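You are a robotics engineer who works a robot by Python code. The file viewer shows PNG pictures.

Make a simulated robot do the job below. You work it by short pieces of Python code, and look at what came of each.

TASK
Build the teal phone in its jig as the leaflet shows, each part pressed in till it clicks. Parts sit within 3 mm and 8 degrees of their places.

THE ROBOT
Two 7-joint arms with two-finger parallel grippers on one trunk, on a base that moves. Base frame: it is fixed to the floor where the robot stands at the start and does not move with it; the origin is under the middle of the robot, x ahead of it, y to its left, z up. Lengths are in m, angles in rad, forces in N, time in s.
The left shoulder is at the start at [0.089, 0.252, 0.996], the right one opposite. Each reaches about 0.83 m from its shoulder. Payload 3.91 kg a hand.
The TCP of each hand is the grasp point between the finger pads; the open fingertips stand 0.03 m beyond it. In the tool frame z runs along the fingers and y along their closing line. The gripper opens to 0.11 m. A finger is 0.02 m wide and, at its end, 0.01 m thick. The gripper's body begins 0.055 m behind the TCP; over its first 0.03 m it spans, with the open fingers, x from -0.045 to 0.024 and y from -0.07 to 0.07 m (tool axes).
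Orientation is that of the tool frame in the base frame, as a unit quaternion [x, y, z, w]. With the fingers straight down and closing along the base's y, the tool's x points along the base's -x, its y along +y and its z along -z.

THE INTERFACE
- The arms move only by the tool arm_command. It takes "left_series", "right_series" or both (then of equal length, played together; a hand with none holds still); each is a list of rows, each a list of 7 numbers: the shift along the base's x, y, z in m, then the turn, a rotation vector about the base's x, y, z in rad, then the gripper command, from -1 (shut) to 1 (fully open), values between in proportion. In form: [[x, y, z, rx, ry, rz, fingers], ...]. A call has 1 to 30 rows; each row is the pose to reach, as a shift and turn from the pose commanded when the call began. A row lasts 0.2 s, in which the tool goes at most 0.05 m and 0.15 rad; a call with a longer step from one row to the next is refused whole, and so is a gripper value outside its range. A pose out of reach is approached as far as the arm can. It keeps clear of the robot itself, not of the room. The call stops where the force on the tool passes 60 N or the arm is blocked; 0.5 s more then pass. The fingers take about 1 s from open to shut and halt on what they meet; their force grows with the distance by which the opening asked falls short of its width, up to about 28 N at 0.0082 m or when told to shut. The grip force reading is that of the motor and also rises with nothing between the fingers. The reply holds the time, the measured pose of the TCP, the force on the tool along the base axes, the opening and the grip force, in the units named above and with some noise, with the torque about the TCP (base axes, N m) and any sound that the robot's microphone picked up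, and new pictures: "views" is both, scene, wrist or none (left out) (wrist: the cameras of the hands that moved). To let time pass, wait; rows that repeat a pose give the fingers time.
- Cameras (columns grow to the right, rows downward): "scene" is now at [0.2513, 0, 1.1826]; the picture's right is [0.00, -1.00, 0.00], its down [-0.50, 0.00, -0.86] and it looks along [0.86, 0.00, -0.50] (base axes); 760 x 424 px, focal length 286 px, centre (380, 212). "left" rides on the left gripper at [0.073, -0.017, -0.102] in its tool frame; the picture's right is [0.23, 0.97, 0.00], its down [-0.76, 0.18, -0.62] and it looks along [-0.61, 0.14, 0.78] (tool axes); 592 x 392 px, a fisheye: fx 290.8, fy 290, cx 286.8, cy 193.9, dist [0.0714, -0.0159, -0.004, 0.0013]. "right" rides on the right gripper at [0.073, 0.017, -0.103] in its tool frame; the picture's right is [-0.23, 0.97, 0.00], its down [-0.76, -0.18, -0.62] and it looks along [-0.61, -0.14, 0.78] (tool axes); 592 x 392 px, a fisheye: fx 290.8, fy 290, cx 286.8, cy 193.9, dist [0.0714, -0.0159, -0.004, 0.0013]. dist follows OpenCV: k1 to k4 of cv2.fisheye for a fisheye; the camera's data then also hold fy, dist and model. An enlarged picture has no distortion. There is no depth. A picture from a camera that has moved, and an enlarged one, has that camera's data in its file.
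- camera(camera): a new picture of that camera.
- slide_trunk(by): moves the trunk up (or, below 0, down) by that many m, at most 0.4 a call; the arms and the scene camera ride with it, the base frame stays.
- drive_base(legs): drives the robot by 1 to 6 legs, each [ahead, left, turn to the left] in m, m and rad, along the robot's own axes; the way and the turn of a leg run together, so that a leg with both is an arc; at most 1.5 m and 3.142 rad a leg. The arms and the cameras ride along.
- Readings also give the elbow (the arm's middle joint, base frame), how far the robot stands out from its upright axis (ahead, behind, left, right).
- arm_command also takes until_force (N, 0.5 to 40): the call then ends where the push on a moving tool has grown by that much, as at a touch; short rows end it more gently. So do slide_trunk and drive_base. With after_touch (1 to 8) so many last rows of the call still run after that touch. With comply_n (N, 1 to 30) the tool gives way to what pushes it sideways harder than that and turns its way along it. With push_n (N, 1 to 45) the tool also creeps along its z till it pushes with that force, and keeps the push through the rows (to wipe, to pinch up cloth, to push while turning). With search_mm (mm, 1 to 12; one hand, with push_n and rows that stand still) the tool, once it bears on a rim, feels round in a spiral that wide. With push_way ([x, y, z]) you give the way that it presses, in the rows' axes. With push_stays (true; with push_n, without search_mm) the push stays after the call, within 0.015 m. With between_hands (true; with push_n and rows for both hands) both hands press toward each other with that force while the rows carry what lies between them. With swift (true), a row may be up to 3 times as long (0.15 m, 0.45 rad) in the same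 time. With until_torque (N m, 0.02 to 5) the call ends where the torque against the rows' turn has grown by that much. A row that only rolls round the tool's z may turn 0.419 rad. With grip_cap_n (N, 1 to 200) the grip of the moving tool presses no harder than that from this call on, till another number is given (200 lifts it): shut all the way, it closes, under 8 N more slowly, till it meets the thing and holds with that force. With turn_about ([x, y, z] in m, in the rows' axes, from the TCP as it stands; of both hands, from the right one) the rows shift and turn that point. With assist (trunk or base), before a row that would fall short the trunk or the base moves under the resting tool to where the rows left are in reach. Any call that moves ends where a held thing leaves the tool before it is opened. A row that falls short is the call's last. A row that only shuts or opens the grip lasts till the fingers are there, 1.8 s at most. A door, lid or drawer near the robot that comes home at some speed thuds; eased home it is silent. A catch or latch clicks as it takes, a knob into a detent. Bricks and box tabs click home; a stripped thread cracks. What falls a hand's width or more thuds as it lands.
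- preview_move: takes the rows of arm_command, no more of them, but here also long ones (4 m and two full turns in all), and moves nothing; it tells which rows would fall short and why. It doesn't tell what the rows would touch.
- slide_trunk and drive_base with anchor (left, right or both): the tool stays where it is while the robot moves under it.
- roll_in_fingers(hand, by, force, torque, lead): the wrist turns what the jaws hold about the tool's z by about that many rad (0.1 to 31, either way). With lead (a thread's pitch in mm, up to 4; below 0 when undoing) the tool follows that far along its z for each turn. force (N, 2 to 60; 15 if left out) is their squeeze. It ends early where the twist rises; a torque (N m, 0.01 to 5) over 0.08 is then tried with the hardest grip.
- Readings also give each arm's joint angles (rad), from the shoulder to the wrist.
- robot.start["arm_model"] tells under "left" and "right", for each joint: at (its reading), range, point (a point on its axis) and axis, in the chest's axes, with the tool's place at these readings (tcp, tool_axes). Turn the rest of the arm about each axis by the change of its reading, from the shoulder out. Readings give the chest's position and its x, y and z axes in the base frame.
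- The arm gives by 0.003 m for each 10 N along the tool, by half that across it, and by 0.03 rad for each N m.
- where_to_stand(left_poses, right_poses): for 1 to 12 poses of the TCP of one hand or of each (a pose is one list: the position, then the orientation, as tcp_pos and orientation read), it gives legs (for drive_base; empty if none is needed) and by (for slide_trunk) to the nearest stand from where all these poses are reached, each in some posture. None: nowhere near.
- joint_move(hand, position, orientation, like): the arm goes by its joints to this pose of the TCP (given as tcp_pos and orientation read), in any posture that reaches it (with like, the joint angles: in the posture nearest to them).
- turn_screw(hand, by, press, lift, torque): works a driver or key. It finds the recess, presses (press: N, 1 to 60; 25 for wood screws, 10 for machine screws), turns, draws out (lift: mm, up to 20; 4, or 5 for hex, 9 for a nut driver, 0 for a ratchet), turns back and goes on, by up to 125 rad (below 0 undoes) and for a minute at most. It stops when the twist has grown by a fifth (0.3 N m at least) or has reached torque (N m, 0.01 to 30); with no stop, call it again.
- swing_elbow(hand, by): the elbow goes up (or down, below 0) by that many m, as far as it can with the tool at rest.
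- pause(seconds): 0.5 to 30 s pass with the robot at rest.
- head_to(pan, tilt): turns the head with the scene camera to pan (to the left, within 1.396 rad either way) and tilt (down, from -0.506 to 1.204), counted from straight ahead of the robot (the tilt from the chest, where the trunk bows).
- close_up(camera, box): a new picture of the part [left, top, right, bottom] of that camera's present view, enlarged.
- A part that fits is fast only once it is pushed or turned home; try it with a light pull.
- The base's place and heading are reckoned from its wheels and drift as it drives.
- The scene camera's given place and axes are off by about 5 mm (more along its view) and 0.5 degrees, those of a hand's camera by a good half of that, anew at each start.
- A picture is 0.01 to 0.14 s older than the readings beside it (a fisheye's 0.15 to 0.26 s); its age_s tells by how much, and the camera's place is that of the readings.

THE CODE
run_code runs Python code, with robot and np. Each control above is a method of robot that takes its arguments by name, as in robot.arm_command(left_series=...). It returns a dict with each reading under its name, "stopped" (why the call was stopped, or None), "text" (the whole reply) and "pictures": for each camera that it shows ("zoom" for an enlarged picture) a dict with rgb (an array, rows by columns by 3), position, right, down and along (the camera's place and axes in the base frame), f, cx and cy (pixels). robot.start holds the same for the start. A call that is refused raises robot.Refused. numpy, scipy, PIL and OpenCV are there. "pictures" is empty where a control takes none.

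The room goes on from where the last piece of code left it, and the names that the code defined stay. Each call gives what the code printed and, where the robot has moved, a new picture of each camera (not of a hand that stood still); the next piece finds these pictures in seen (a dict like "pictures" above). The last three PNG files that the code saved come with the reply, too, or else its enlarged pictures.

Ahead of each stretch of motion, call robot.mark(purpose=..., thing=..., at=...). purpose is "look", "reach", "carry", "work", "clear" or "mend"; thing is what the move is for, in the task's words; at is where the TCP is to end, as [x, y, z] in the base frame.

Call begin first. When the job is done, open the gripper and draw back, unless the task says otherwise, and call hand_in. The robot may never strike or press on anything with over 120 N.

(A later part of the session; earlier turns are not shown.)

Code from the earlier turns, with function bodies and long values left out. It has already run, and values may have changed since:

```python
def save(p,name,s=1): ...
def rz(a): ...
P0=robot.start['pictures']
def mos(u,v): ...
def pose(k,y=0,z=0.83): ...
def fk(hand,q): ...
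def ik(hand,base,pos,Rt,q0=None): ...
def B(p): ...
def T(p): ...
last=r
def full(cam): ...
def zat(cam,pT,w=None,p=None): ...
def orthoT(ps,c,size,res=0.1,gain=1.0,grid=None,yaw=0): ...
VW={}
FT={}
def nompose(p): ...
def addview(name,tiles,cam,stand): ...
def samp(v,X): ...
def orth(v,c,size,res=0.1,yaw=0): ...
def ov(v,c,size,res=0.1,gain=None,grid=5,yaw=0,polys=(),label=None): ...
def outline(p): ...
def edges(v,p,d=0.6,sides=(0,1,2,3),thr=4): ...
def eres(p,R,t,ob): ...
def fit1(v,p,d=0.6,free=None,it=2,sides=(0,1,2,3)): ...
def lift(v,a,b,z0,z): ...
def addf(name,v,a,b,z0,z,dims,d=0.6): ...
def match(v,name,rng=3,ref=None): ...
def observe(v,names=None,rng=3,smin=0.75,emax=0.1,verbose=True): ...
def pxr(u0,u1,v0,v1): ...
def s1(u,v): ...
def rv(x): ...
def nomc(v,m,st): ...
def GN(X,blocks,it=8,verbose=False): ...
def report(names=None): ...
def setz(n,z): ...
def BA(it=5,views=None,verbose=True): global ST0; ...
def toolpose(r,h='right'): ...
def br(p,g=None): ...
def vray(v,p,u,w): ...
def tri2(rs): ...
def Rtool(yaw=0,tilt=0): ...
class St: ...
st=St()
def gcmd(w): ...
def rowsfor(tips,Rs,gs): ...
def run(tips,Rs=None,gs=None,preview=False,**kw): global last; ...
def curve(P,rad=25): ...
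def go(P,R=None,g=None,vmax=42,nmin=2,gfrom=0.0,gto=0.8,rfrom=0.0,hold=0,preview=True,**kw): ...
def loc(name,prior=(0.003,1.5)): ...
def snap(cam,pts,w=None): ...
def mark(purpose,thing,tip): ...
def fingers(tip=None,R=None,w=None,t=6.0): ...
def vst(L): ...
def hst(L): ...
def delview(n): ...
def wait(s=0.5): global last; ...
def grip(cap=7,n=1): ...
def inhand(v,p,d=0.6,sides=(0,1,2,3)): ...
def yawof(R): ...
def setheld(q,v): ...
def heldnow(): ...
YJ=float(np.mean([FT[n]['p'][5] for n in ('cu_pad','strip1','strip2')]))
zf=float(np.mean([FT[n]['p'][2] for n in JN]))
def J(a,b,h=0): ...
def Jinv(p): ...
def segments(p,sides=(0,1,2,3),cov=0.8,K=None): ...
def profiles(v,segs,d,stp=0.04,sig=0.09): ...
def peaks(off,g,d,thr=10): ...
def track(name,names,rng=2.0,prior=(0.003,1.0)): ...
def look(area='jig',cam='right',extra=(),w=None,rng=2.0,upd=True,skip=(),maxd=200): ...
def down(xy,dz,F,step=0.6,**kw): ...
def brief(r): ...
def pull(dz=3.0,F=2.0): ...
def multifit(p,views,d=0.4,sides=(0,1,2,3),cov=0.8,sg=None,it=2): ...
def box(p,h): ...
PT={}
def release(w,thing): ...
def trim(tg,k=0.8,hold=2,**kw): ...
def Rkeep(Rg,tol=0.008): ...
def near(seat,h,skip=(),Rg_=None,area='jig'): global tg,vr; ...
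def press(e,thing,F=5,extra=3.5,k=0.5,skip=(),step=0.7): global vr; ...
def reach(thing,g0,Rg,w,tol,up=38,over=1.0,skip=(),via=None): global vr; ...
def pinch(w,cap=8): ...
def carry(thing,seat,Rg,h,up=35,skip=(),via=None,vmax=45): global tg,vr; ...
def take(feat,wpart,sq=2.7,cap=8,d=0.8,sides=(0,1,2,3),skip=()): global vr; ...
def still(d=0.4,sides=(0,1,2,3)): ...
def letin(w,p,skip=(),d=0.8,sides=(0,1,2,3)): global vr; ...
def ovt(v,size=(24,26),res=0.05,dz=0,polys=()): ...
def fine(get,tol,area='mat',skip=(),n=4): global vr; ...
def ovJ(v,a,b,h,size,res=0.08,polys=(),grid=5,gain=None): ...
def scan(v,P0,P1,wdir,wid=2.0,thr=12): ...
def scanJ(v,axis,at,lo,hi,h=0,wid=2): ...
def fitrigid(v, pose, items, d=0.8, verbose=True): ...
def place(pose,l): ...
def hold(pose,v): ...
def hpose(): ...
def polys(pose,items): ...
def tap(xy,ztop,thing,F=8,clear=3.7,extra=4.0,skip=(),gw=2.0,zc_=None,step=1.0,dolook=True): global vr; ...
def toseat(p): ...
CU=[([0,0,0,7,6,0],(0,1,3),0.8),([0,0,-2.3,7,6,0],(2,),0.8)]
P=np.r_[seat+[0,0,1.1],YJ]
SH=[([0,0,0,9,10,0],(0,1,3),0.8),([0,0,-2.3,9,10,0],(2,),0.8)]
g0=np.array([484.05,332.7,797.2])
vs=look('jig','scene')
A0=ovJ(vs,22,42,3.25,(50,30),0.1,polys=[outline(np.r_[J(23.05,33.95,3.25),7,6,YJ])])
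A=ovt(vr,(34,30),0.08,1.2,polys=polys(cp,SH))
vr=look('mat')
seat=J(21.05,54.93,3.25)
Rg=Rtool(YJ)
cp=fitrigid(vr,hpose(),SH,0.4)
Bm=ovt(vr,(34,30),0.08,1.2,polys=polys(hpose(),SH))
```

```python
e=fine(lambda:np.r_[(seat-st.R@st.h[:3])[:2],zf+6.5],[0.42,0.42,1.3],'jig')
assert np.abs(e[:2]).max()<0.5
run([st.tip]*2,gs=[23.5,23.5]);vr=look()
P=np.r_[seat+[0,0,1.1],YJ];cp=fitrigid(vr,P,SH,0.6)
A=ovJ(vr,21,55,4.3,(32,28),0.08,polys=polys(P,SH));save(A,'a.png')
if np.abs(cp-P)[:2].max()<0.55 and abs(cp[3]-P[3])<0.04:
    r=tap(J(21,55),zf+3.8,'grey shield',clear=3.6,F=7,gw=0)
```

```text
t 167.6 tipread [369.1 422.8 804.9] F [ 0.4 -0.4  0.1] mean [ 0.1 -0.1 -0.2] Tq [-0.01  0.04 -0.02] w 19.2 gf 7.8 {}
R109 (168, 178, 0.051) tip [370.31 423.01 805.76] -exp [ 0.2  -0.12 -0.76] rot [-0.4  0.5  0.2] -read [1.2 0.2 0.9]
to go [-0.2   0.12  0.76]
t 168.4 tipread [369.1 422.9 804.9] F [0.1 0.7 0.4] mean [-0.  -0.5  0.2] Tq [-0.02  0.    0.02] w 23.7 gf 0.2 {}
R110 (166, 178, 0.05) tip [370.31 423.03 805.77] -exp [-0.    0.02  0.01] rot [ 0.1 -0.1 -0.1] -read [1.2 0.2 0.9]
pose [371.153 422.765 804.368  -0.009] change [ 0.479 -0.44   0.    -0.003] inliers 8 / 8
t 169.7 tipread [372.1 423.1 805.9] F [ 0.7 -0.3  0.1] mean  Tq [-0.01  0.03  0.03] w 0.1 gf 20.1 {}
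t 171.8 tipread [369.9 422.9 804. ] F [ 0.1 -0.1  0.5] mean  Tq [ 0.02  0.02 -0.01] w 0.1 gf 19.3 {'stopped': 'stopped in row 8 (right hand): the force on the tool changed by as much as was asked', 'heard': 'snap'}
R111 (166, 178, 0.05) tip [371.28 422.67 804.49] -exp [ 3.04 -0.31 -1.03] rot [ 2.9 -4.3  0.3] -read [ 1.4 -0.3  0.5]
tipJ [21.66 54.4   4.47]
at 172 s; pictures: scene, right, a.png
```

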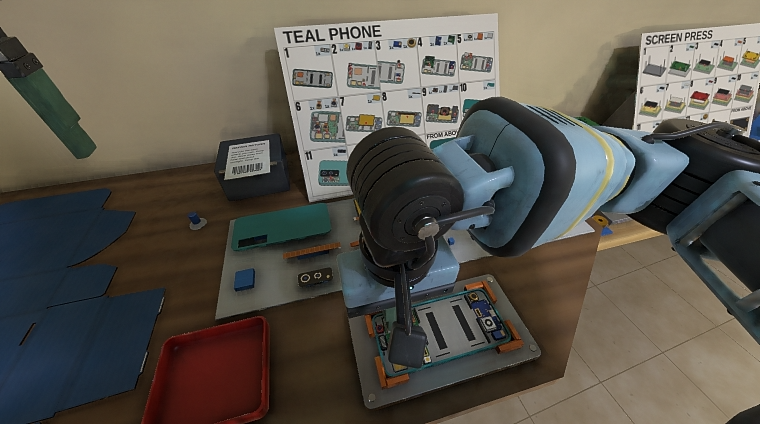

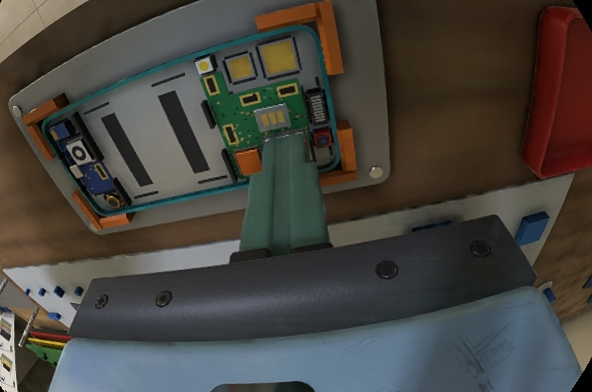

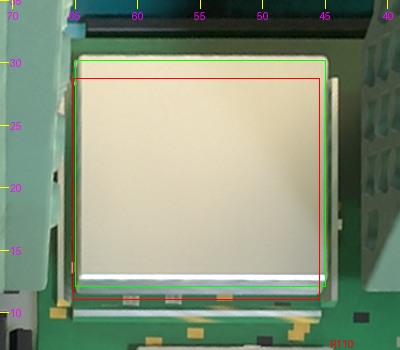

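```python
def docam(n,thing,w,hrel,hover):
    global seat,Rg,vr,vs
    s=FT[n+'_d']['p'];Rg=Rtool(-0.008);g0=np.r_[s[:2],798.5]
    reach(thing,g0,Rg,w+9,[2,1.1,0.85],over=0.0)
    vs=look('jig','scene');A=ovJ(vs,0,48,3.25,(66,76),0.15,polys=[outline(np.r_[J(21.05,54.93,3.25),9,10,YJ]),outline(np.r_[J(-25,43.95,3.9),5.5,5.5,YJ])]);save(A,'a.png')
    p=s.copy();p[1]=(st.tip+st.R@np.array([0,0.08,0]))[1];FT[n+'_d']['p']=p
    take(n+'_d',w,d=0.45)
    seat=FT['p_'+n]['p'][:3]+[0,0,5.95];Rg=Rtool(YJ);FT['p_'+n]['gone']=True;FT['con_'+n[-1]+'_in']['gone']=True
    e=carry(thing,seat,Rg,hover);still()
    e=fine(lambda:np.r_[(seat-st.R@st.h[:3])[:2],zf+hrel],[0.42,0.42,1.3],'jig')
    assert np.abs(e[:2]).max()<0.5
    dq=letin(w+3.5,np.r_[seat+[0,0,1.1],s[3]],d=0.6)
    save(hst([A,ovJ(vr,-20,Jinv(seat)[1],5.1,(34,36),0.07,polys=[outline(np.r_[seat+[0,0,-0.9],w/2,w/2,YJ])])]),'a.png')
    return dq
dq=docam('cam2','gold camera',11,6.0,5.6)
```

```text
t 174.7 tipread [477.5 383.7 799.3] F [1.2 0.7 0.4] mean [ 0.1 -0.3 -0.2] Tq [-0.01 -0.01  0.  ] w 19.9 gf 0.0 {}
R112 (108, 394, 0.041) tip [477.45 383.23 799.07] -exp [-1.85  0.57  0.57] rot [-0.8  3.   4.5] -read [-0.  -0.5 -0.2]
to go [ 1.85 -0.57 -0.57]
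S113 (177, 178, 0.031)
t 175.9 tipread [477.4 383.6 799.3] F [ 0.3 -0.2  0.8] mean [0.1 0.  0. ] Tq [-0.03 -0.01  0.02] w 10.3 gf 12.7 {}
R114 (97, 382, 0.044) tip [477.44 383.05 799.03] -exp [-0.01 -0.18 -0.03] rot [ 0.1  0.2 -0.3] -read [ 0.1 -0.6 -0.3]
held feature [479.334 383.196 802.121   1.074] 12 0.029 in tool [-1.88  0.15 -3.09]
moved by [ 0.032 -0.118  0.    -0.045]
t 179.0 tipread [324.4 412.8 807.9] F [-0.2  0.1 -0.7] mean [-0.2  0.2  0.1] Tq [ 0.   -0.03  0.07] w 10.3 gf 12.4 {}
R115 (106, 162, 0.055) tip [323.89 412.72 808.66] -exp [1.23 0.38 0.19] rot [ 0.9  2.  -2. ] -read [-0.5 -0.1  0.8]
to go [-1.24 -0.37 -5.79]
held feature [325.771 412.826 811.755   1.034] 12 0.011 in tool [-1.87  0.12 -3.09]
t 180.1 tipread [322.8 411.8 804.2] F [0.9 0.5 1.7] mean [0.2 0.7 1.2] Tq [-0.02 -0.01  0.04] w 10.3 gf 13.0 {}
R116 (103, 162, 0.06) tip [322.6  412.01 805.02] -exp [-0.05 -0.34 -1.  ] rot [ 0.3  0.7 -1. ] -read [-0.2  0.2  0.8]
to go [0.05 0.35 1.  ]
t 180.6 tipread [322.7 412.  804.5] F [ 0.2  0.3 -0.1] mean [0.3 0.4 1.3] Tq [-0.    0.01 -0.01] w 14.1 gf 0.0 {}
R117 (99, 162, 0.062) tip [322.56 412.43 805.1 ] -exp [-0.04  0.42  0.08] rot [ 0.1 -0.3 -9. ] -read [-0.1  0.4  0.6]
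lies off by [ 0.285 -0.351  0.    -0.043] 12 0.024
at 181 s; pictures: scene, right, a.png
```

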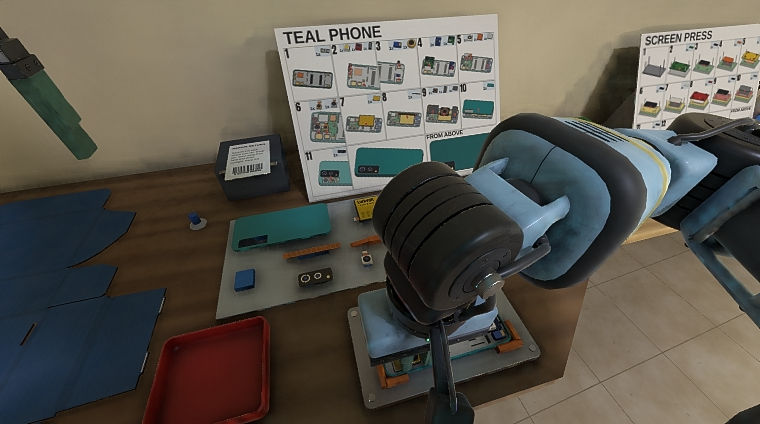

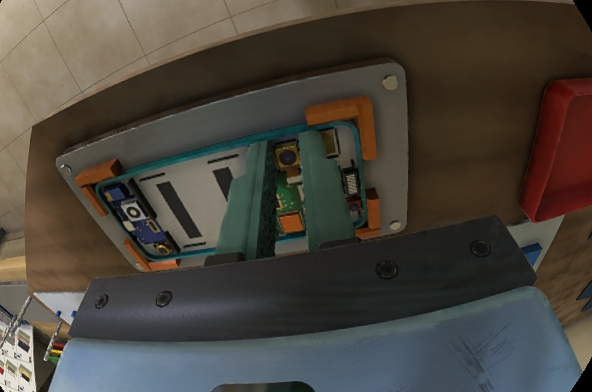

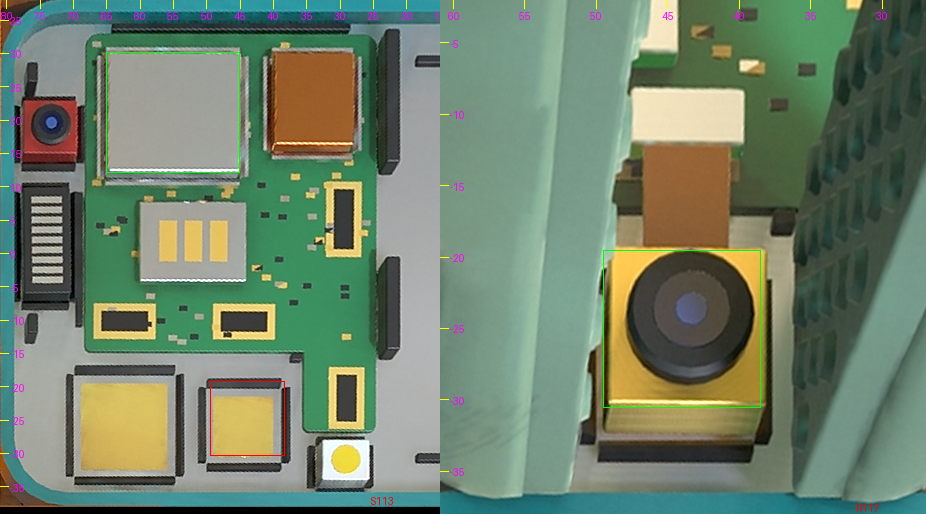

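```python
r=tap(J(-24.5,44),zf+6.3,'gold camera',clear=3.8,F=7,gw=0)
save(ovJ(vr,-22,44,4,(34,36),0.15),'a.png')
```

```text
t 181.5 tipread [324.7 412.1 810.1] F [-0.1  0.1 -0.3] mean  Tq [-0.01 -0.01 -0.01] w 0.1 gf 20.4 {}
t 183.6 tipread [325.5 412.9 806.1] F [0.1 0.1 0.5] mean  Tq [ 0.   -0.01 -0.05] w 0.1 gf 20.9 {'stopped': 'stopped in row 8 (right hand): the force on the tool changed by as much as was asked', 'heard': 'snap'}
R118 (129, 162, 0.06) tip [324.65 412.69 806.56] -exp [-1.26 -0.67  0.44] rot [-0.1 -1.1  0.2] -read [-0.9 -0.2  0.5]
tipJ [-24.91  44.14   6.54]
at 184 s; pictures: scene, right, a.png
```

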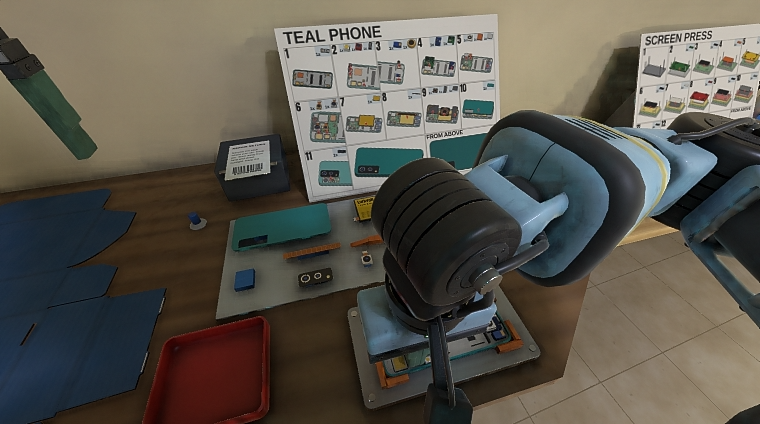

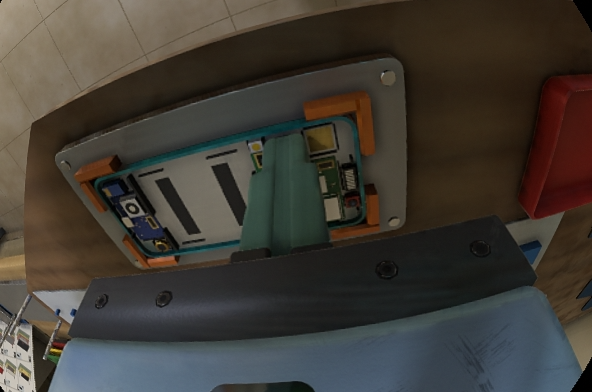

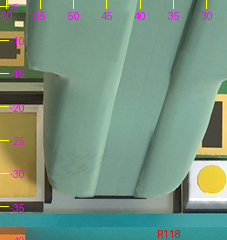

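```python
dq=docam('cam1','silver camera',15,7.5,7.0)
```

```text
t 186.6 tipread [481.1 432.3 796.9] F [ 0.  -0.3  0.4] mean [-0.1  0.1  0.5] Tq [ 0.   -0.03  0.01] w 23.8 gf 0.2 {}
R119 (99, 322, 0.064) tip [480.73 432.9  796.92] -exp [ 1.14  0.24 -1.58] rot [-1.9 -5.3 10.1] -read [-0.4  0.6  0. ]
t 187.3 tipread [480.7 433.4 797.8] F [0.2 0.2 0.3] mean [ 0.2  0.1 -0.1] Tq [0.   0.02 0.01] w 23.8 gf 0.1 {}
R120 (99, 322, 0.06) tip [479.79 433.17 798.23] -exp [ 0.2   0.52 -0.27] rot [-0.4 -1.1 -0.3] -read [-0.9 -0.3  0.4]
to go [-0.2  -0.52  0.27]
S121 (161, 162, 0.031)
t 188.5 tipread [480.7 433.4 797.8] F [-0.1  0.2  0.1] mean [ 0.1 -0.  -0.1] Tq [-0.02  0.01 -0.03] w 14.8 gf 6.2 {}
R122 (87, 310, 0.061) tip [479.82 433.13 798.16] -exp [ 0.03 -0.03 -0.07] rot [0.2 0.5 0.1] -read [-0.9 -0.3  0.4]
held feature [479.452 433.207 802.056   1.485] 12 0.016 in tool [ 0.35  0.07 -3.9 ]
moved by [-0.137 -0.041  0.    -0.031]
t 191.4 tipread [323.9 428.3 809.7] F [ 0.1  0.  -0.1] mean [-0.1  0.3  0.3] Tq [0.   0.   0.01] w 14.8 gf 5.8 {}
R123 (110, 146, 0.058) tip [323.61 429.23 810.24] -exp [-1.38 -1.19  1.17] rot [ 2.6  1.7 -3.7] -read [-0.3  0.9  0.5]
to go [ 1.38  1.2  -8.17]
held feature [323.316 429.321 814.142   1.46 ] 12 0.024 in tool [ 0.3  0.1 -3.9]
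t 192.3 tipread [325.4 429.7 807.4] F [ 0.3 -0.3  0.4] mean [-0.2 -0.   0.1] Tq [-0.01  0.01 -0.03] w 14.8 gf 5.6 {}
R124 (113, 146, 0.057) tip [325.13 430.1  807.36] -exp [ 0.14 -0.33 -0.16] rot [-0.4  0.1 -0.6] -read [-0.2  0.4 -0. ]
to go [-0.14  0.33  0.16]
t 192.9 tipread [325.4 429.6 807.4] F [-0.4  0.6  0.5] mean [-0.1  0.2 -0.1] Tq [-0.01 -0.01  0.01] w 18.6 gf 0.1 {}
R125 (113, 146, 0.059) tip [325.24 430.07 807.24] -exp [ 0.11 -0.02 -0.11] rot [0.4 0.  0. ] -read [-0.2  0.5 -0.2]
lies off by [ 0.263 -0.256  0.    -0.034] 12 0.023
at 193 s; pictures: scene, right, a.png
```

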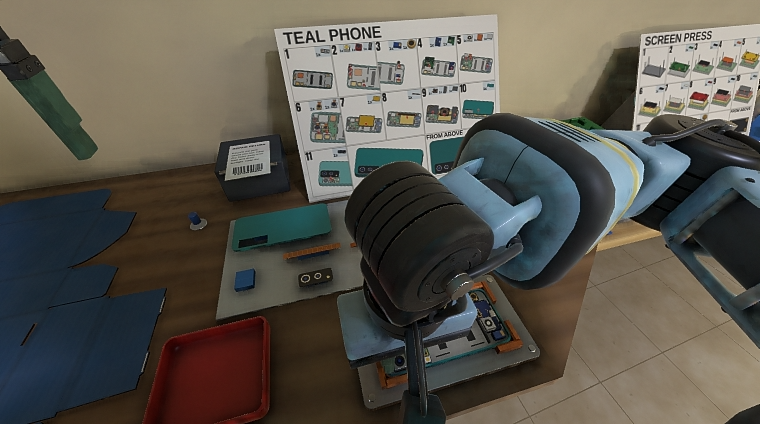

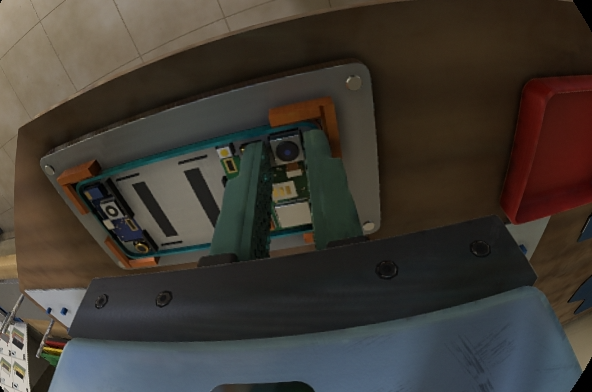

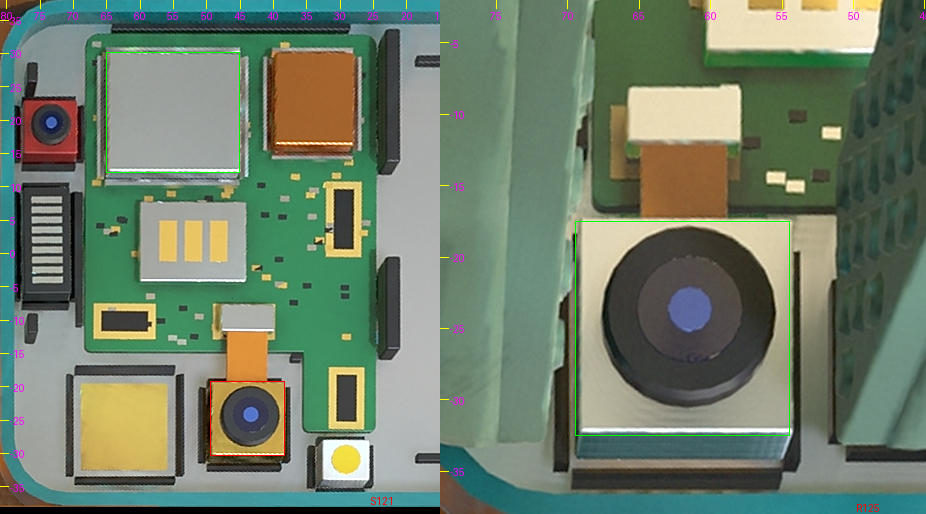

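```python
r=tap(J(-24.5,62.3),zf+6.3,'silver camera',clear=3.8,F=7,gw=0)
bl=FT['batt_l']['p'];print(bl)
vv=['S3','S0','R1']
PT['batt']=multifit([bl[0],bl[1],bl[2]-0.1,28.5,34.5,bl[5]],vv,0.7,sides=(0,1,3),sg=[0.01,2,0.05,1,1,0.05])
for v in ('R1','S121','R108'):
    for b in (9,-38): scanJ(v,'a',b,-33,-26,wid=6);scanJ(v,'a',b,26,33,wid=6)
# leaflet corners from start and present scene pictures
ps_=full('scene')
for nm,u0,u1 in (('top left',(316,112),(274.5,28)),('bottom left',(293,238),(310.5,202))):
    print(nm,tri2([vray('S0',P0['scene'],*u0),vray('S121',ps_,*u1)]))
save(hst([ov(v,(590,395,800.2),(96,76),0.12,polys=box(PT['batt'],4.1)) for v in ('S3','R1')]),'a.png')
```

```text
t 194.0 tipread [325.8 431.5 809. ] F [-0.4 -0.5 -0.8] mean  Tq [-0.01 -0.04  0.  ] w 0.0 gf 21.9 {}
t 196.1 tipread [325.1 431.4 805.8] F [ 0.2 -0.6 -0.1] mean  Tq [-0.02  0.   -0.01] w 0.0 gf 22.2 {'stopped': 'stopped in row 8 (right hand): the force on the tool changed by as much as was asked', 'heard': 'snap'}
R126 (122, 146, 0.057) tip [326.34 432.02 806.58] -exp [ 1.8   1.23 -0.34] rot [-0.4  0.3 -0.1] -read [1.2 0.6 0.8]
tipJ [-23.33  63.48   6.56]
[592.08   390.5358 800.3825  27.0361  33.0294   0.0039]
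[592.08  390.527 799.911  28.727  34.751   0.004] 72 0.044
R1 a at 9 [(-30.6, -681), (-30.24, 136), (-29.07, 574)]
R1 a at 9 [(29.36, -553), (29.84, 129), (31.1, 464)]
R1 a at -38 [(-30.54, -567), (-30.15, 87), (-29.04, 529)]
R1 a at -38 [(29.45, -501), (29.93, 124), (31.16, 435)]
S121 a at 9 [(-30.6, -981), (-30.18, 393), (-29.94, -263), (-29.01, 972)]
S121 a at 9 [(29.39, -759), (29.99, 340), (30.29, -300), (31.22, 774), (31.55, -110)]
S121 a at -38 [(-30.57, -738), (-30.15, 210), (-29.88, -102), (-28.98, 801), (-28.68, -100)]
S121 a at -38 [(29.42, -681), (30.02, 276), (30.35, -228), (31.25, 729), (31.61, -88)]
R108 a at 9 [(-30.63, -781), (-30.33, 214), (-30.15, -192), (-29.16, 641), (-28.62, 116)]
R108 a at 9 [(29.36, -734), (30.2, 327), (30.5, -247), (31.43, 622)]
R108 a at -38 [(-30.57, -639), (-30.09, -87), (-29.13, 589)]
R108 a at -38 [(29.42, -654), (30.23, 233), (30.56, -158), (31.46, 556)]
top left (array([ 793.5357,  503.4923, 1049.6917]), array([0.3456, 0.3456]))
bottom left (array([647.4842, 504.0425, 792.1157]), array([1.0255, 1.0255]))
at 196 s; pictures: scene, right, a.png
```

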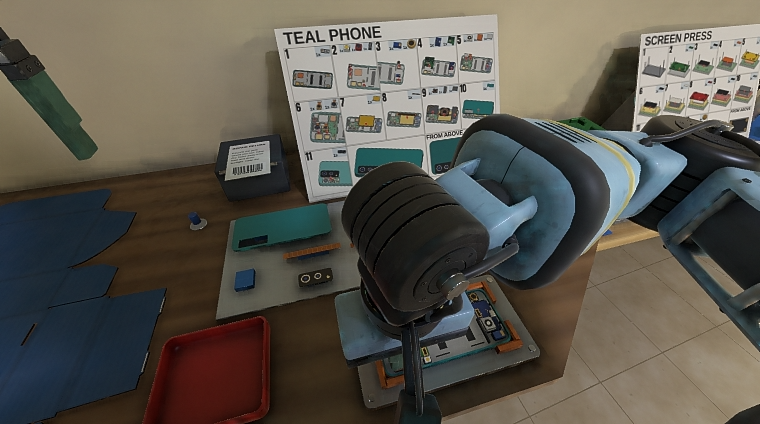

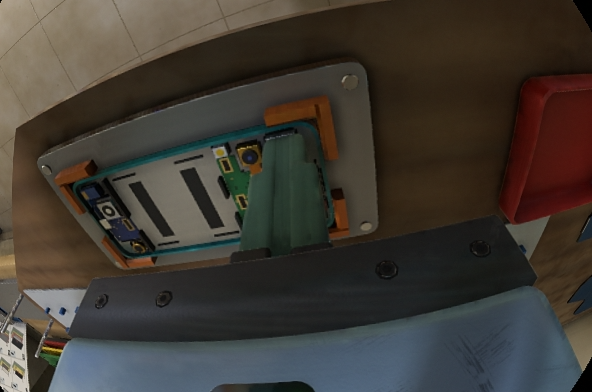

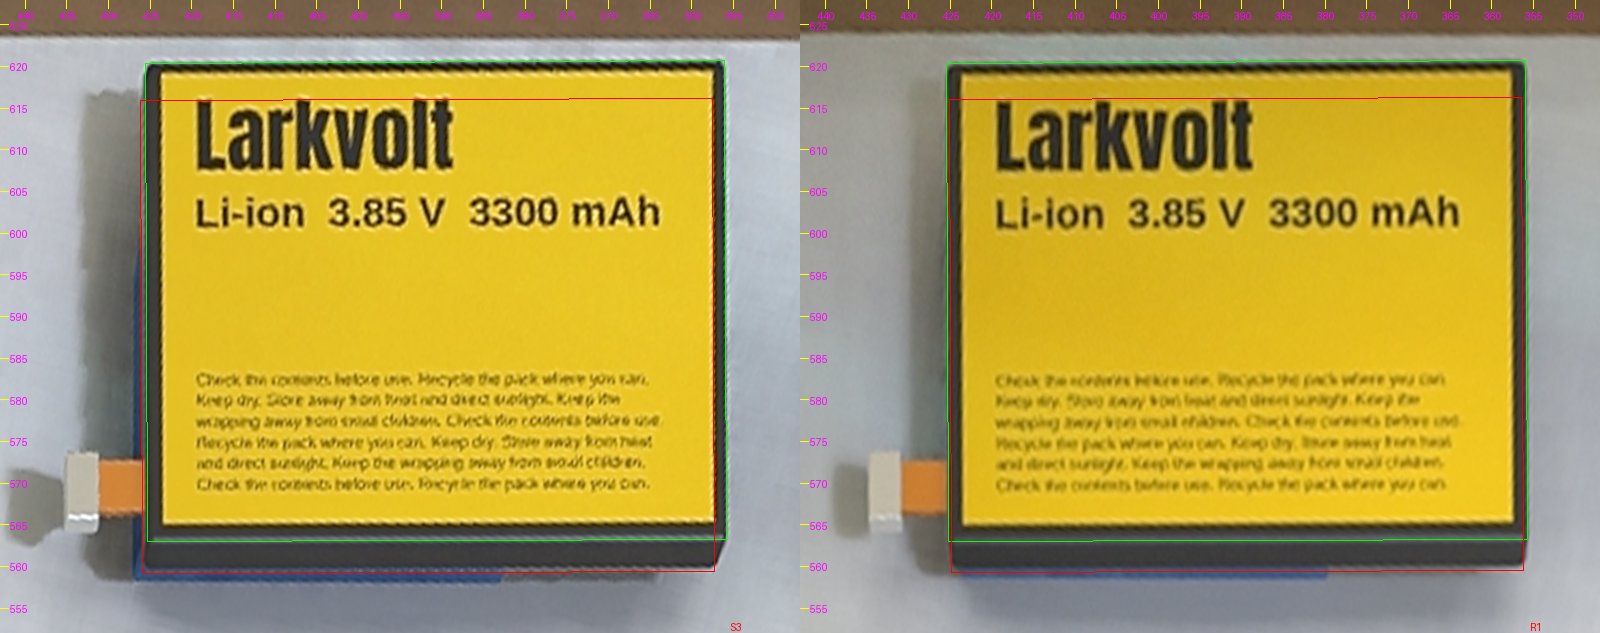

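```python
FT['cam1_in']=dict(p=np.r_[FT['p_cam1']['p'][:3]+[0,0,5.95],1.49],ref='S3',jig=True);FT['cam2_in']=dict(p=np.r_[FT['p_cam2']['p'][:3]+[0,0,5.95],1.09],ref='S3',jig=True)
BAT=[([0,0,0,27.03,33.03,0],(0,1,2,3),0.9)]
Rg=Rtool(bl[5]);g0=np.r_[bl[:2],797.9]
reach('battery',g0,Rg,82,[3,1.3,0.9],over=0.0)
vs=look('jig','scene',skip=('cam1_in','cam2_in'));A=ovJ(vs,-20,52,3.9,(50,36),0.12,polys=[outline(np.r_[J(-25,61.95,3.9),7.5,7.5,YJ])]);save(A,'a.png')
for n in ('cam1_in','cam2_in'): q=fit1(vs,FT[n]['p'],0.5)[0];print(n,Jinv(q));FT[n]['p']=q
VW[vr]['tiles'].append(zat('right',bl[:3],260))
bp=fitrigid(vr,bl[[0,1,2,5]],BAT)
pinch(66,12)
vr=look('mat',skip=('batt_l',));VW[vr]['tiles'].append(zat('right',bl[:3],260));FT['batt_l']['gone']=True
bp[1]=st.tip[1];bp=fitrigid(vr,bp,BAT);hold(bp,vr)
assert 68<last['right_grip_width']*1000<70.6 and last['right_grasp_force']>5
for n in ('strip1','strip2','con_b_in'): FT[n]['gone']=True
seat=J(0,-14.3,4.2);Rg=Rtool(YJ-st.h[5])
e=carry('battery',seat,Rg,8.5,up=38,vmax=40)
VW[vr]['tiles'].append(zat('right',st.tip,260));bp=fitrigid(vr,hpose(),BAT)
save(hst([A,ovJ(vr,0,-10,bp[2]-zf,(100,80),0.15,polys=polys(bp,BAT))]),'a.png')
```

```text
t 199.5 tipread [591.2 389.  795.2] F [-0.3  0.3  0.6] mean [-0.1  0.3 -0.3] Tq [ 0.02 -0.02 -0.02] w 81.9 gf 0.0 {}
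R127 (45, 92, 0.101) tip [590.68 389.55 795.57] -exp [-1.4  -0.99 -2.33] rot [ 0.2 -0.   7.5] -read [-0.6  0.5  0.4]
t 200.5 tipread [593.2 390.5 798.4] F [ 0.9 -0.4  0.4] mean [ 0.3 -0.2  0.6] Tq [-0.03 -0.01 -0.03] w 81.9 gf 0.0 {}
R128 (45, 92, 0.075) tip [592.88 390.27 799.35] -exp [ 0.8  -0.26  1.45] rot [-0.4 -0.1 -0.6] -read [-0.3 -0.3  0.9]
t 201.1 tipread [590.4 390.  797.2] F [0.  0.  0.3] mean [ 0.3 -0.5 -0.1] Tq [ 0.    0.   -0.03] w 81.9 gf 0.2 {}
R129 (47, 92, 0.096) tip [591.47 390.74 798.14] -exp [-1.01  0.34 -0.48] rot [ 0.7 -0.3  0.3] -read [1.1 0.8 0.9]
to go [ 0.61 -0.21 -0.24]
S130 (141, 146, 0.031)
cam1_in [-24.9658  61.8812   5.95  ]
cam2_in [-24.9495  43.875    5.95  ]
pose [592.081 390.533 800.383   0.004] change [ 0.001 -0.003  0.     0.   ] inliers 30 / 30
t 202.7 tipread [590.4 390.  797.2] F [ 0.  -0.5 -0.1] mean [-0.3  0.2  0.2] Tq [-0.02 -0.01 -0.03] w 69.3 gf 8.6 {}
R131 (26, 64, 0.099) tip [591.04 390.69 797.78] -exp [-0.43 -0.06 -0.36] rot [-1.8 -0.2  1.8] -read [0.7 0.7 0.6]
pose [591.442 390.815 800.383   0.008] change [-0.639  0.13   0.     0.004] inliers 30 / 30
in tool [-0.409  0.121 -2.599 -0.005]
t 206.2 tipread [349.4 354.  810.7] F [-0.3  0.6 -0.6] mean [-0.   0.  -0.6] Tq [ 0.02 -0.02 -0.04] w 69.3 gf 9.6 {}
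R132 (101, 134, 0.049) tip [350.54 354.35 810.73] -exp [1.74 0.37 0.61] rot [  1.1  -0.8 -11.2] -read [1.1 0.4 0. ]
to go [-1.74 -0.36 -9.11]
pose [350.975 354.478 813.331  -0.019] change [ 0.024  0.013  0.    -0.001] inliers 30 / 30
at 206 s; pictures: scene, right, a.png
```

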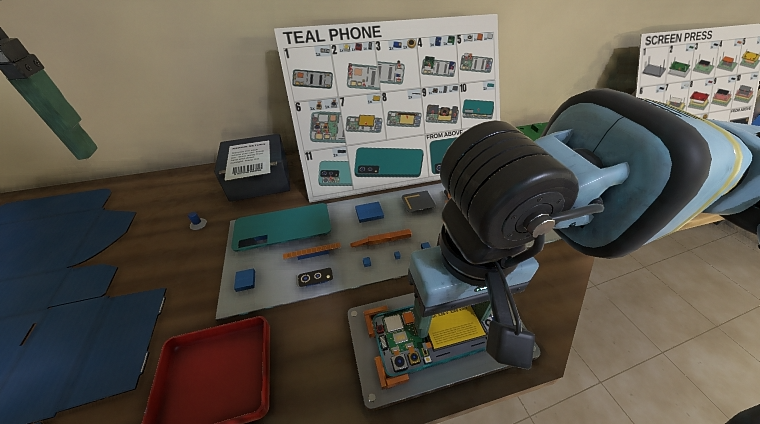

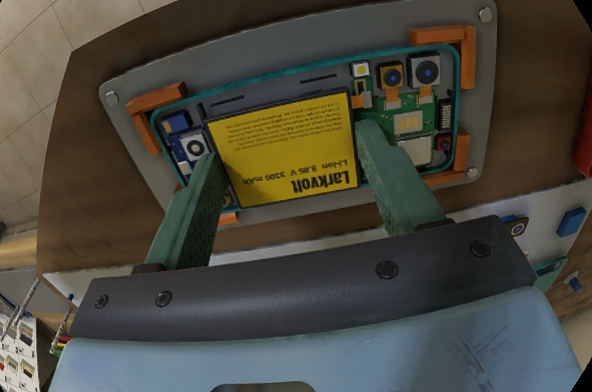

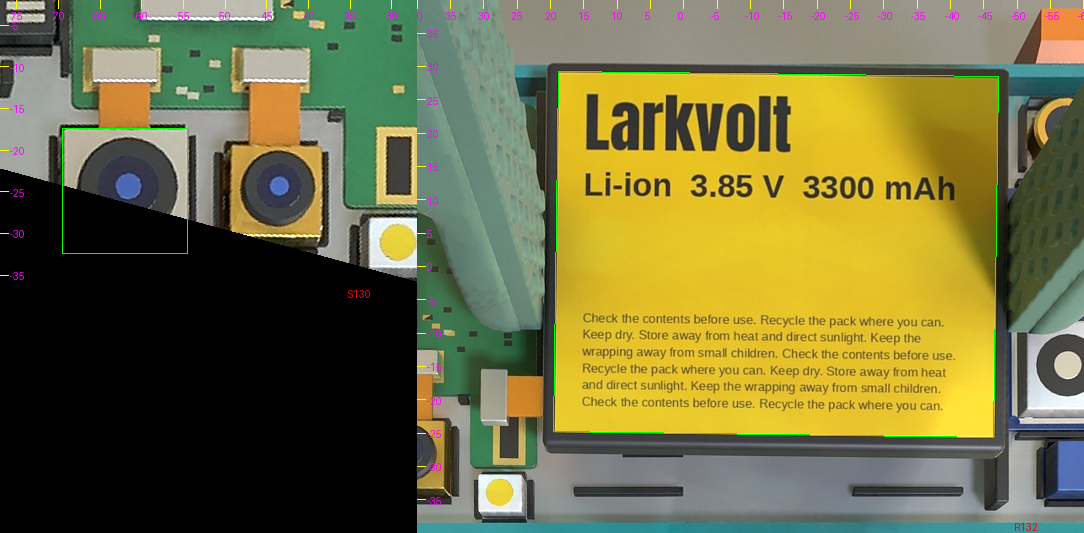

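```python
def fine2(seat,htip,tol,ytol,n=4,skip=(),yaw=None):
    global vr
    yaw=YJ if yaw is None else yaw
    state=lambda:np.r_[hpose()[:2],st.tip[2],hpose()[3]]
    want=np.r_[seat[:2],zf+htip,yaw];cum=np.zeros(4);base=[state()];moved=True
    for i in range(n):
        e=want-state()
        if (np.abs(e)<=np.r_[tol,ytol]).all(): break
        c=want-np.mean(base,0)-cum
        c[3]=e[3]*0.65 if abs(e[3])>ytol*0.8 else 0
        if (not moved or np.linalg.norm(c[:3])<0.15): c[:3]+=e[:3]/np.linalg.norm(e[:3])*0.35
        p0=state();cum+=c;R=rz(c[3])@st.R;tip=st.tip+c[:3]+(st.R-R)@st.h[:3]
        k=1 if np.linalg.norm(c[:3])>2.5 else 0
        run([np.r_[tip[:2],st.tip[2]+0.55*c[2]]]*k+[tip]*3,Rs=[R]*(3+k));vr=look(skip=skip)
        moved=np.linalg.norm((state()-p0)[:3])>0.25
        if moved: base.append(state()-cum)
    e=want-state();print('to go',e.round(3));return e
hold(bp,vr)
e=fine2(seat,6.9,[0.4,0.55,1.2],0.006)
VW[vr]['tiles'].append(zat('right',st.tip,260));bp=fitrigid(vr,hpose(),BAT)
save(ovJ(vr,0,-10,bp[2]-zf,(100,80),0.25,polys=polys(bp,BAT)),'a.png')
```

```text
in tool [-0.433  0.135 -2.599 -0.007]
t 207.1 tipread [349.2 353.4 807.4] F [ 0.  -1.1  0.1] mean [ 0.3 -0.3 -0.3] Tq [-0.   -0.02 -0.01] w 69.3 gf 9.8 {}
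R133 (106, 134, 0.052) tip [348.63 353.6  808.1 ] -exp [-0.16 -0.37  1.18] rot [-0.2  0.1  0.4] -read [-0.6  0.2  0.7]
to go [ 0.156  0.372 -1.182  0.004]
pose [349.029 353.738 810.7    -0.01 ] change [-0.03  0.01  0.    0.  ] inliers 30 / 30
at 207 s; pictures: scene, a.png
```

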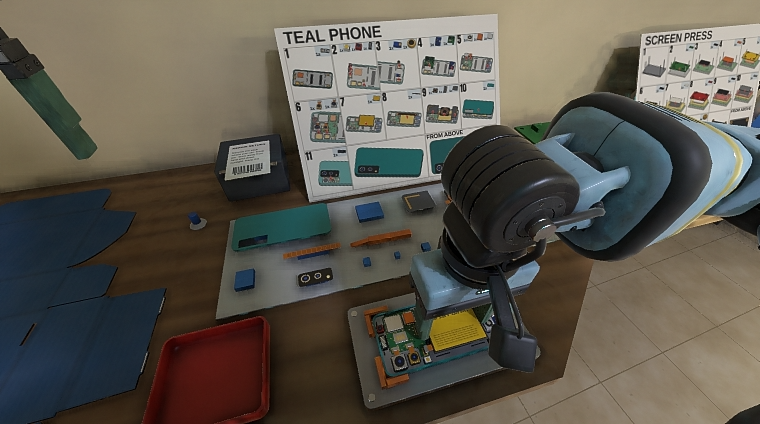

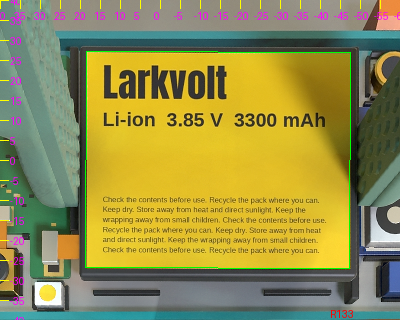

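```python
run([st.tip+[0.05,0.35,-0.9],st.tip+[0.05,0.35,-1.7],st.tip+[0.05,0.35,-1.7],st.tip+[0.05,0.35,-1.7]],until_force=3)
vr=look();print(Jinv(hpose()),hpose()[3],Jinv(st.tip))
j=Jinv(hpose())
if abs(j[0])<0.55 and -14.9<j[1]<-13.6:
    run([st.tip]*2,gs=[74,74]);vr=look();VW[vr]['tiles'].append(zat('right',st.tip,260))
    P=np.r_[J(0,-14,5.3),YJ];bp=fitrigid(vr,P,BAT,1.0)
    save(ovJ(vr,0,-10,5.3,(100,80),0.15,polys=polys(P,BAT)),'a.png')
else: save(ovJ(vr,0,-10,5.3,(100,80),0.3),'a.png')
```

```text
t 208.1 tipread [350.  355.1 804.5] F [-0.7  0.3  0.5] mean [-0.2 -0.2  0. ] Tq [-0.03  0.01  0.01] w 69.3 gf 9.6 {}
R134 (107, 134, 0.052) tip [348.39 354.56 805.55] -exp [-0.28  0.62 -0.85] rot [-0.7 -0.9  2. ] -read [-1.7 -0.5  1.1]
[ -0.3964 -13.7065   8.1363] -0.008006526171107536 [ -0.8245 -13.8425   5.5363]
t 208.9 tipread [350.  355.1 804.5] F [ 0.  -0.8  0. ] mean [ 0.3 -0.4 -0.1] Tq [ 0.01  0.01 -0.01] w 74.2 gf 0.1 {}
R135 (114, 134, 0.051) tip [348.39 354.79 805.57] -exp [-0.01  0.23  0.01] rot [ 0.3  0.4 -0. ] -read [-1.7 -0.3  1.1]
pose [349.285 354.365 805.318  -0.007] change [ 0.068 -0.035  0.    -0.001] inliers 30 / 30
at 209 s; pictures: scene, right, a.png
```

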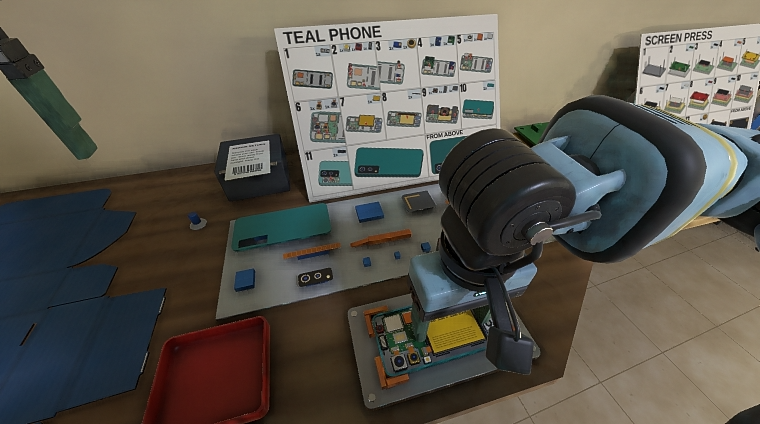

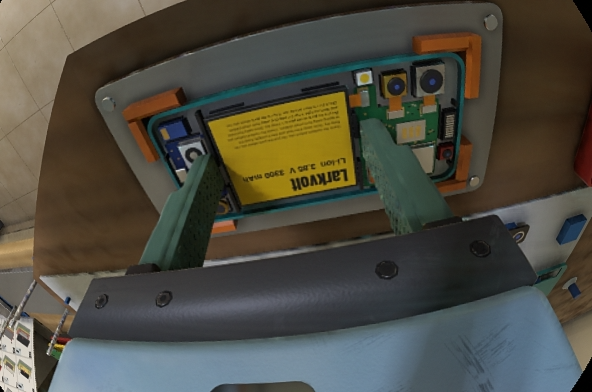

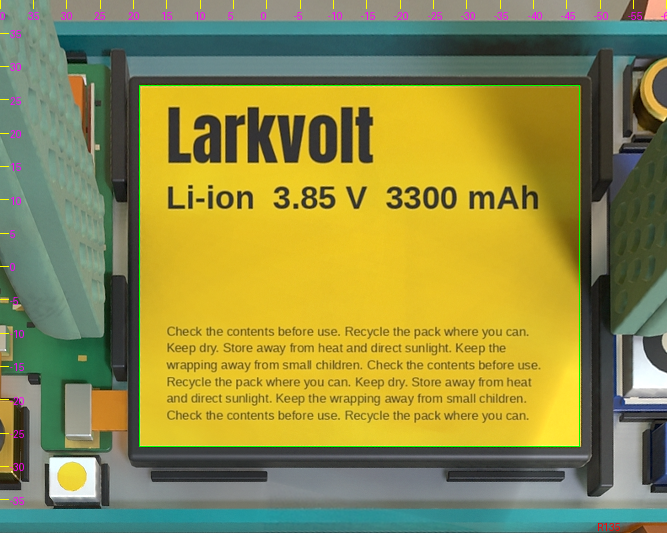

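```python
r=tap(J(0,-13),zf+4.7,'battery',clear=4.0,F=9,gw=22,extra=4.5)
vv=['S3','S0','L0','R1','R75','R0']
fx=multifit([520.8,511.5,797,5,46,-0.006],vv,1.2,sg=[3,3,3,1,2,0.05],it=3)
save(vst([ov(v,fx[:3]+[-3,0,0],(110,26),0.08,polys=[outline(fx)]) for v in ('S3','S0','L0')]),'a.png')
```

```text
t 210.6 tipread [347.8 355.1 808.5] F [-1.3 -1.   0.5] mean  Tq [0.01 0.   0.  ] w 21.8 gf 0.2 {}
t 212.8 tipread [349.2 355.  804.7] F [0.9 0.9 0.5] mean  Tq [-0.04 -0.04  0.03] w 21.8 gf 0.0 {'stopped': 'stopped in row 8 (right hand): the force on the tool changed by as much as was asked', 'heard': 'snap'}
R136 (121, 134, 0.048) tip [349.06 354.99 804.86] -exp [-1.55 -0.26 -0.06] rot [ 0.1  0.4 -0.3] -read [-0.1 -0.   0.2]
tipJ [ -0.16 -13.41   4.84]
[519.05  509.709 799.721   4.378  43.852  -0.005] 125 0.036
at 213 s; pictures: scene, right, a.png
```

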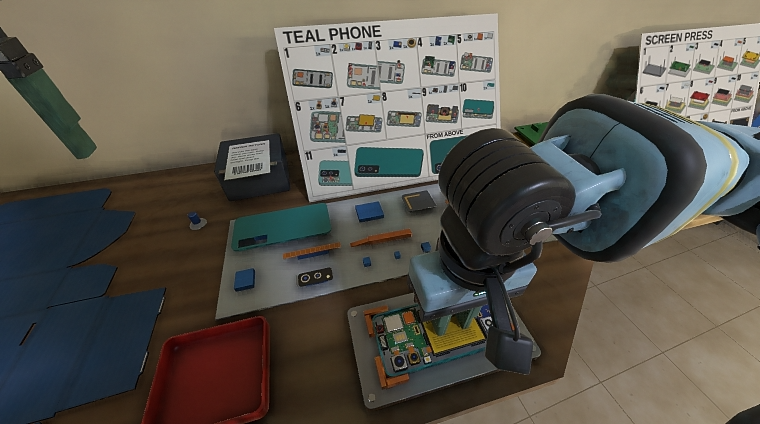

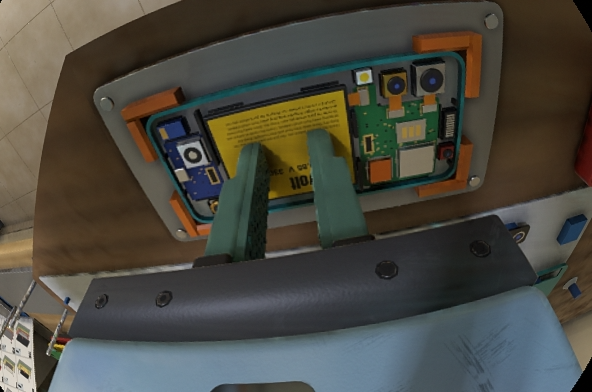

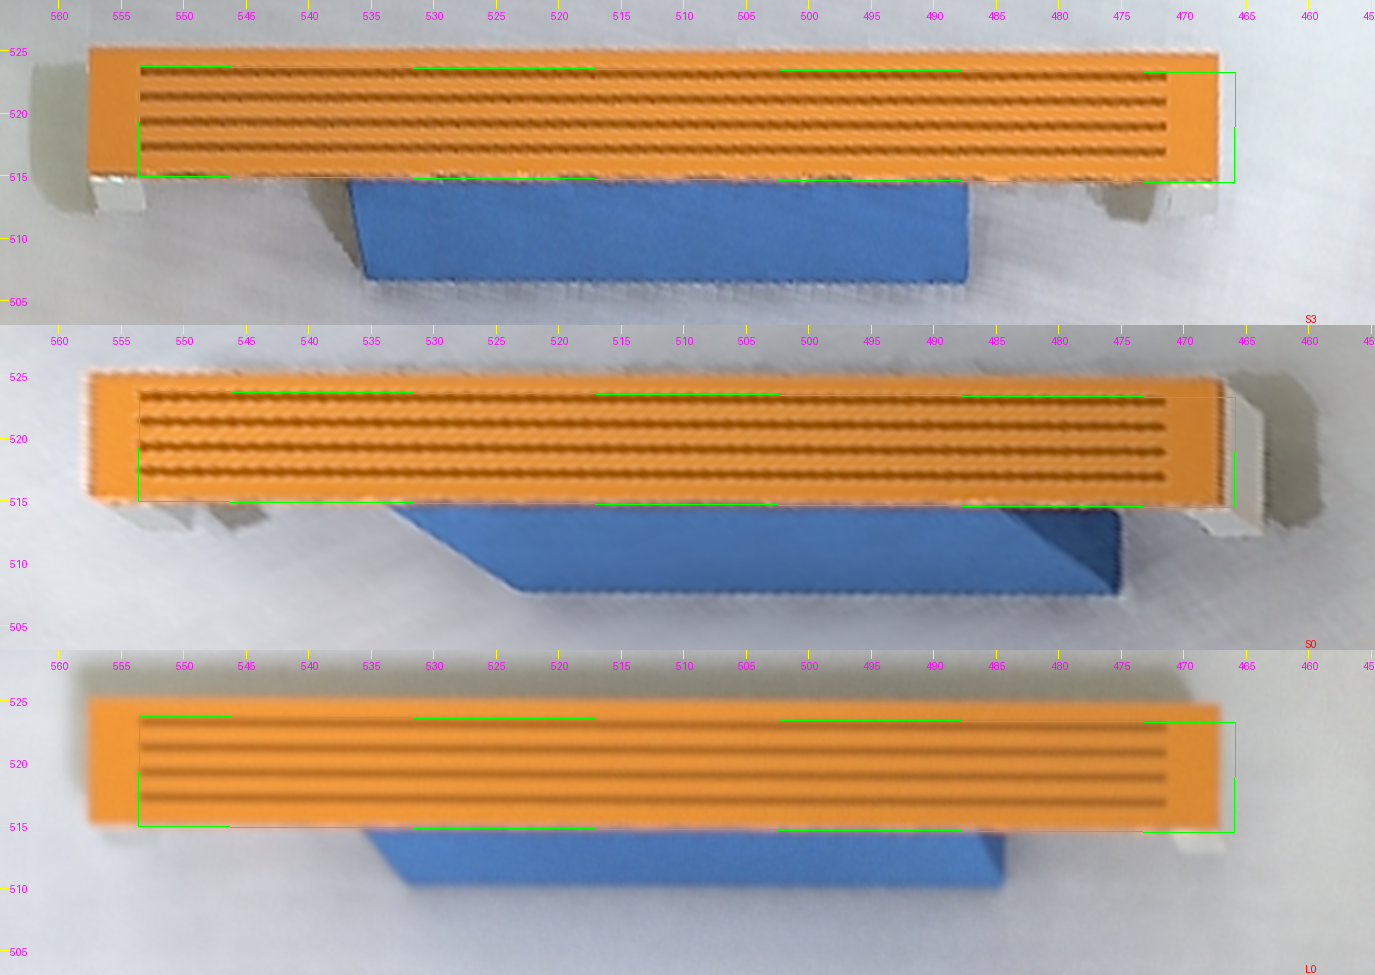

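```python
FT['batt_in']=dict(p=np.r_[J(0,-14.04,4.2),27.03,33.03,YJ],ref='S3',jig=True)
fx=multifit([520.05,512.4,799.7,5,45.2,-0.005],vv,0.4,sides=(0,1,3),sg=[1,1,1,0.01,1,0.05])
FT['flex_t']=dict(p=fx,ref='S3',sides=(0,1,3))
Rg=Rtool(fx[5]);g0=np.r_[fx[:2],797.9]
reach('flex cable',g0,Rg,101,[2.5,1.3,0.9],over=0.3)
vs=look('jig','scene',skip=('batt_in',));bp=fitrigid(vs,FT['batt_in']['p'][[0,1,2,5]],BAT);print(Jinv(bp));FT['batt_in']['p'][[0,1,5]]=bp[[0,1,3]]
FLEX=[([0,0,0,5,fx[4],0],(0,1,3),0.9),([0,0,-0.35,5,fx[4],0],(2,),0.8)]
VW[vr]['tiles'].append(zat('right',fx[:3],300))
fp=fitrigid(vr,fx[[0,1,2,5]],FLEX,0.4)
save(ovt(vr,(120,30),0.1,fx[2]-st.tip[2],polys=polys(fp,FLEX)),'a.png')
```

```text
[520.025 512.401 799.72    5.     45.233  -0.005] 74 0.019
t 216.3 tipread [519.9 513.8 798. ] F [ 0.7  0.6 -0.7] mean [ 0.2 -0.1  0. ] Tq [-0.02 -0.03 -0.04] w 101.3 gf 0.0 {}
R137 (44, 82, 0.026) tip [519.31 512.55 798.69] -exp [-0.72  0.15  0.49] rot [-1.1  6.4  6.6] -read [-0.6 -1.3  0.7]
to go [ 0.72 -0.15 -0.79]
S138 (134, 134, 0.03)
pose [349.341 354.245 804.218  -0.006] change [ 0.124 -0.116  0.    -0.   ] inliers 30 / 30
[  0.1244 -14.1548   4.2   ]
pose [519.993 512.43  799.72   -0.005] change [-0.032  0.029  0.    -0.   ] inliers 24 / 24
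at 216 s; pictures: scene, right, a.png
```

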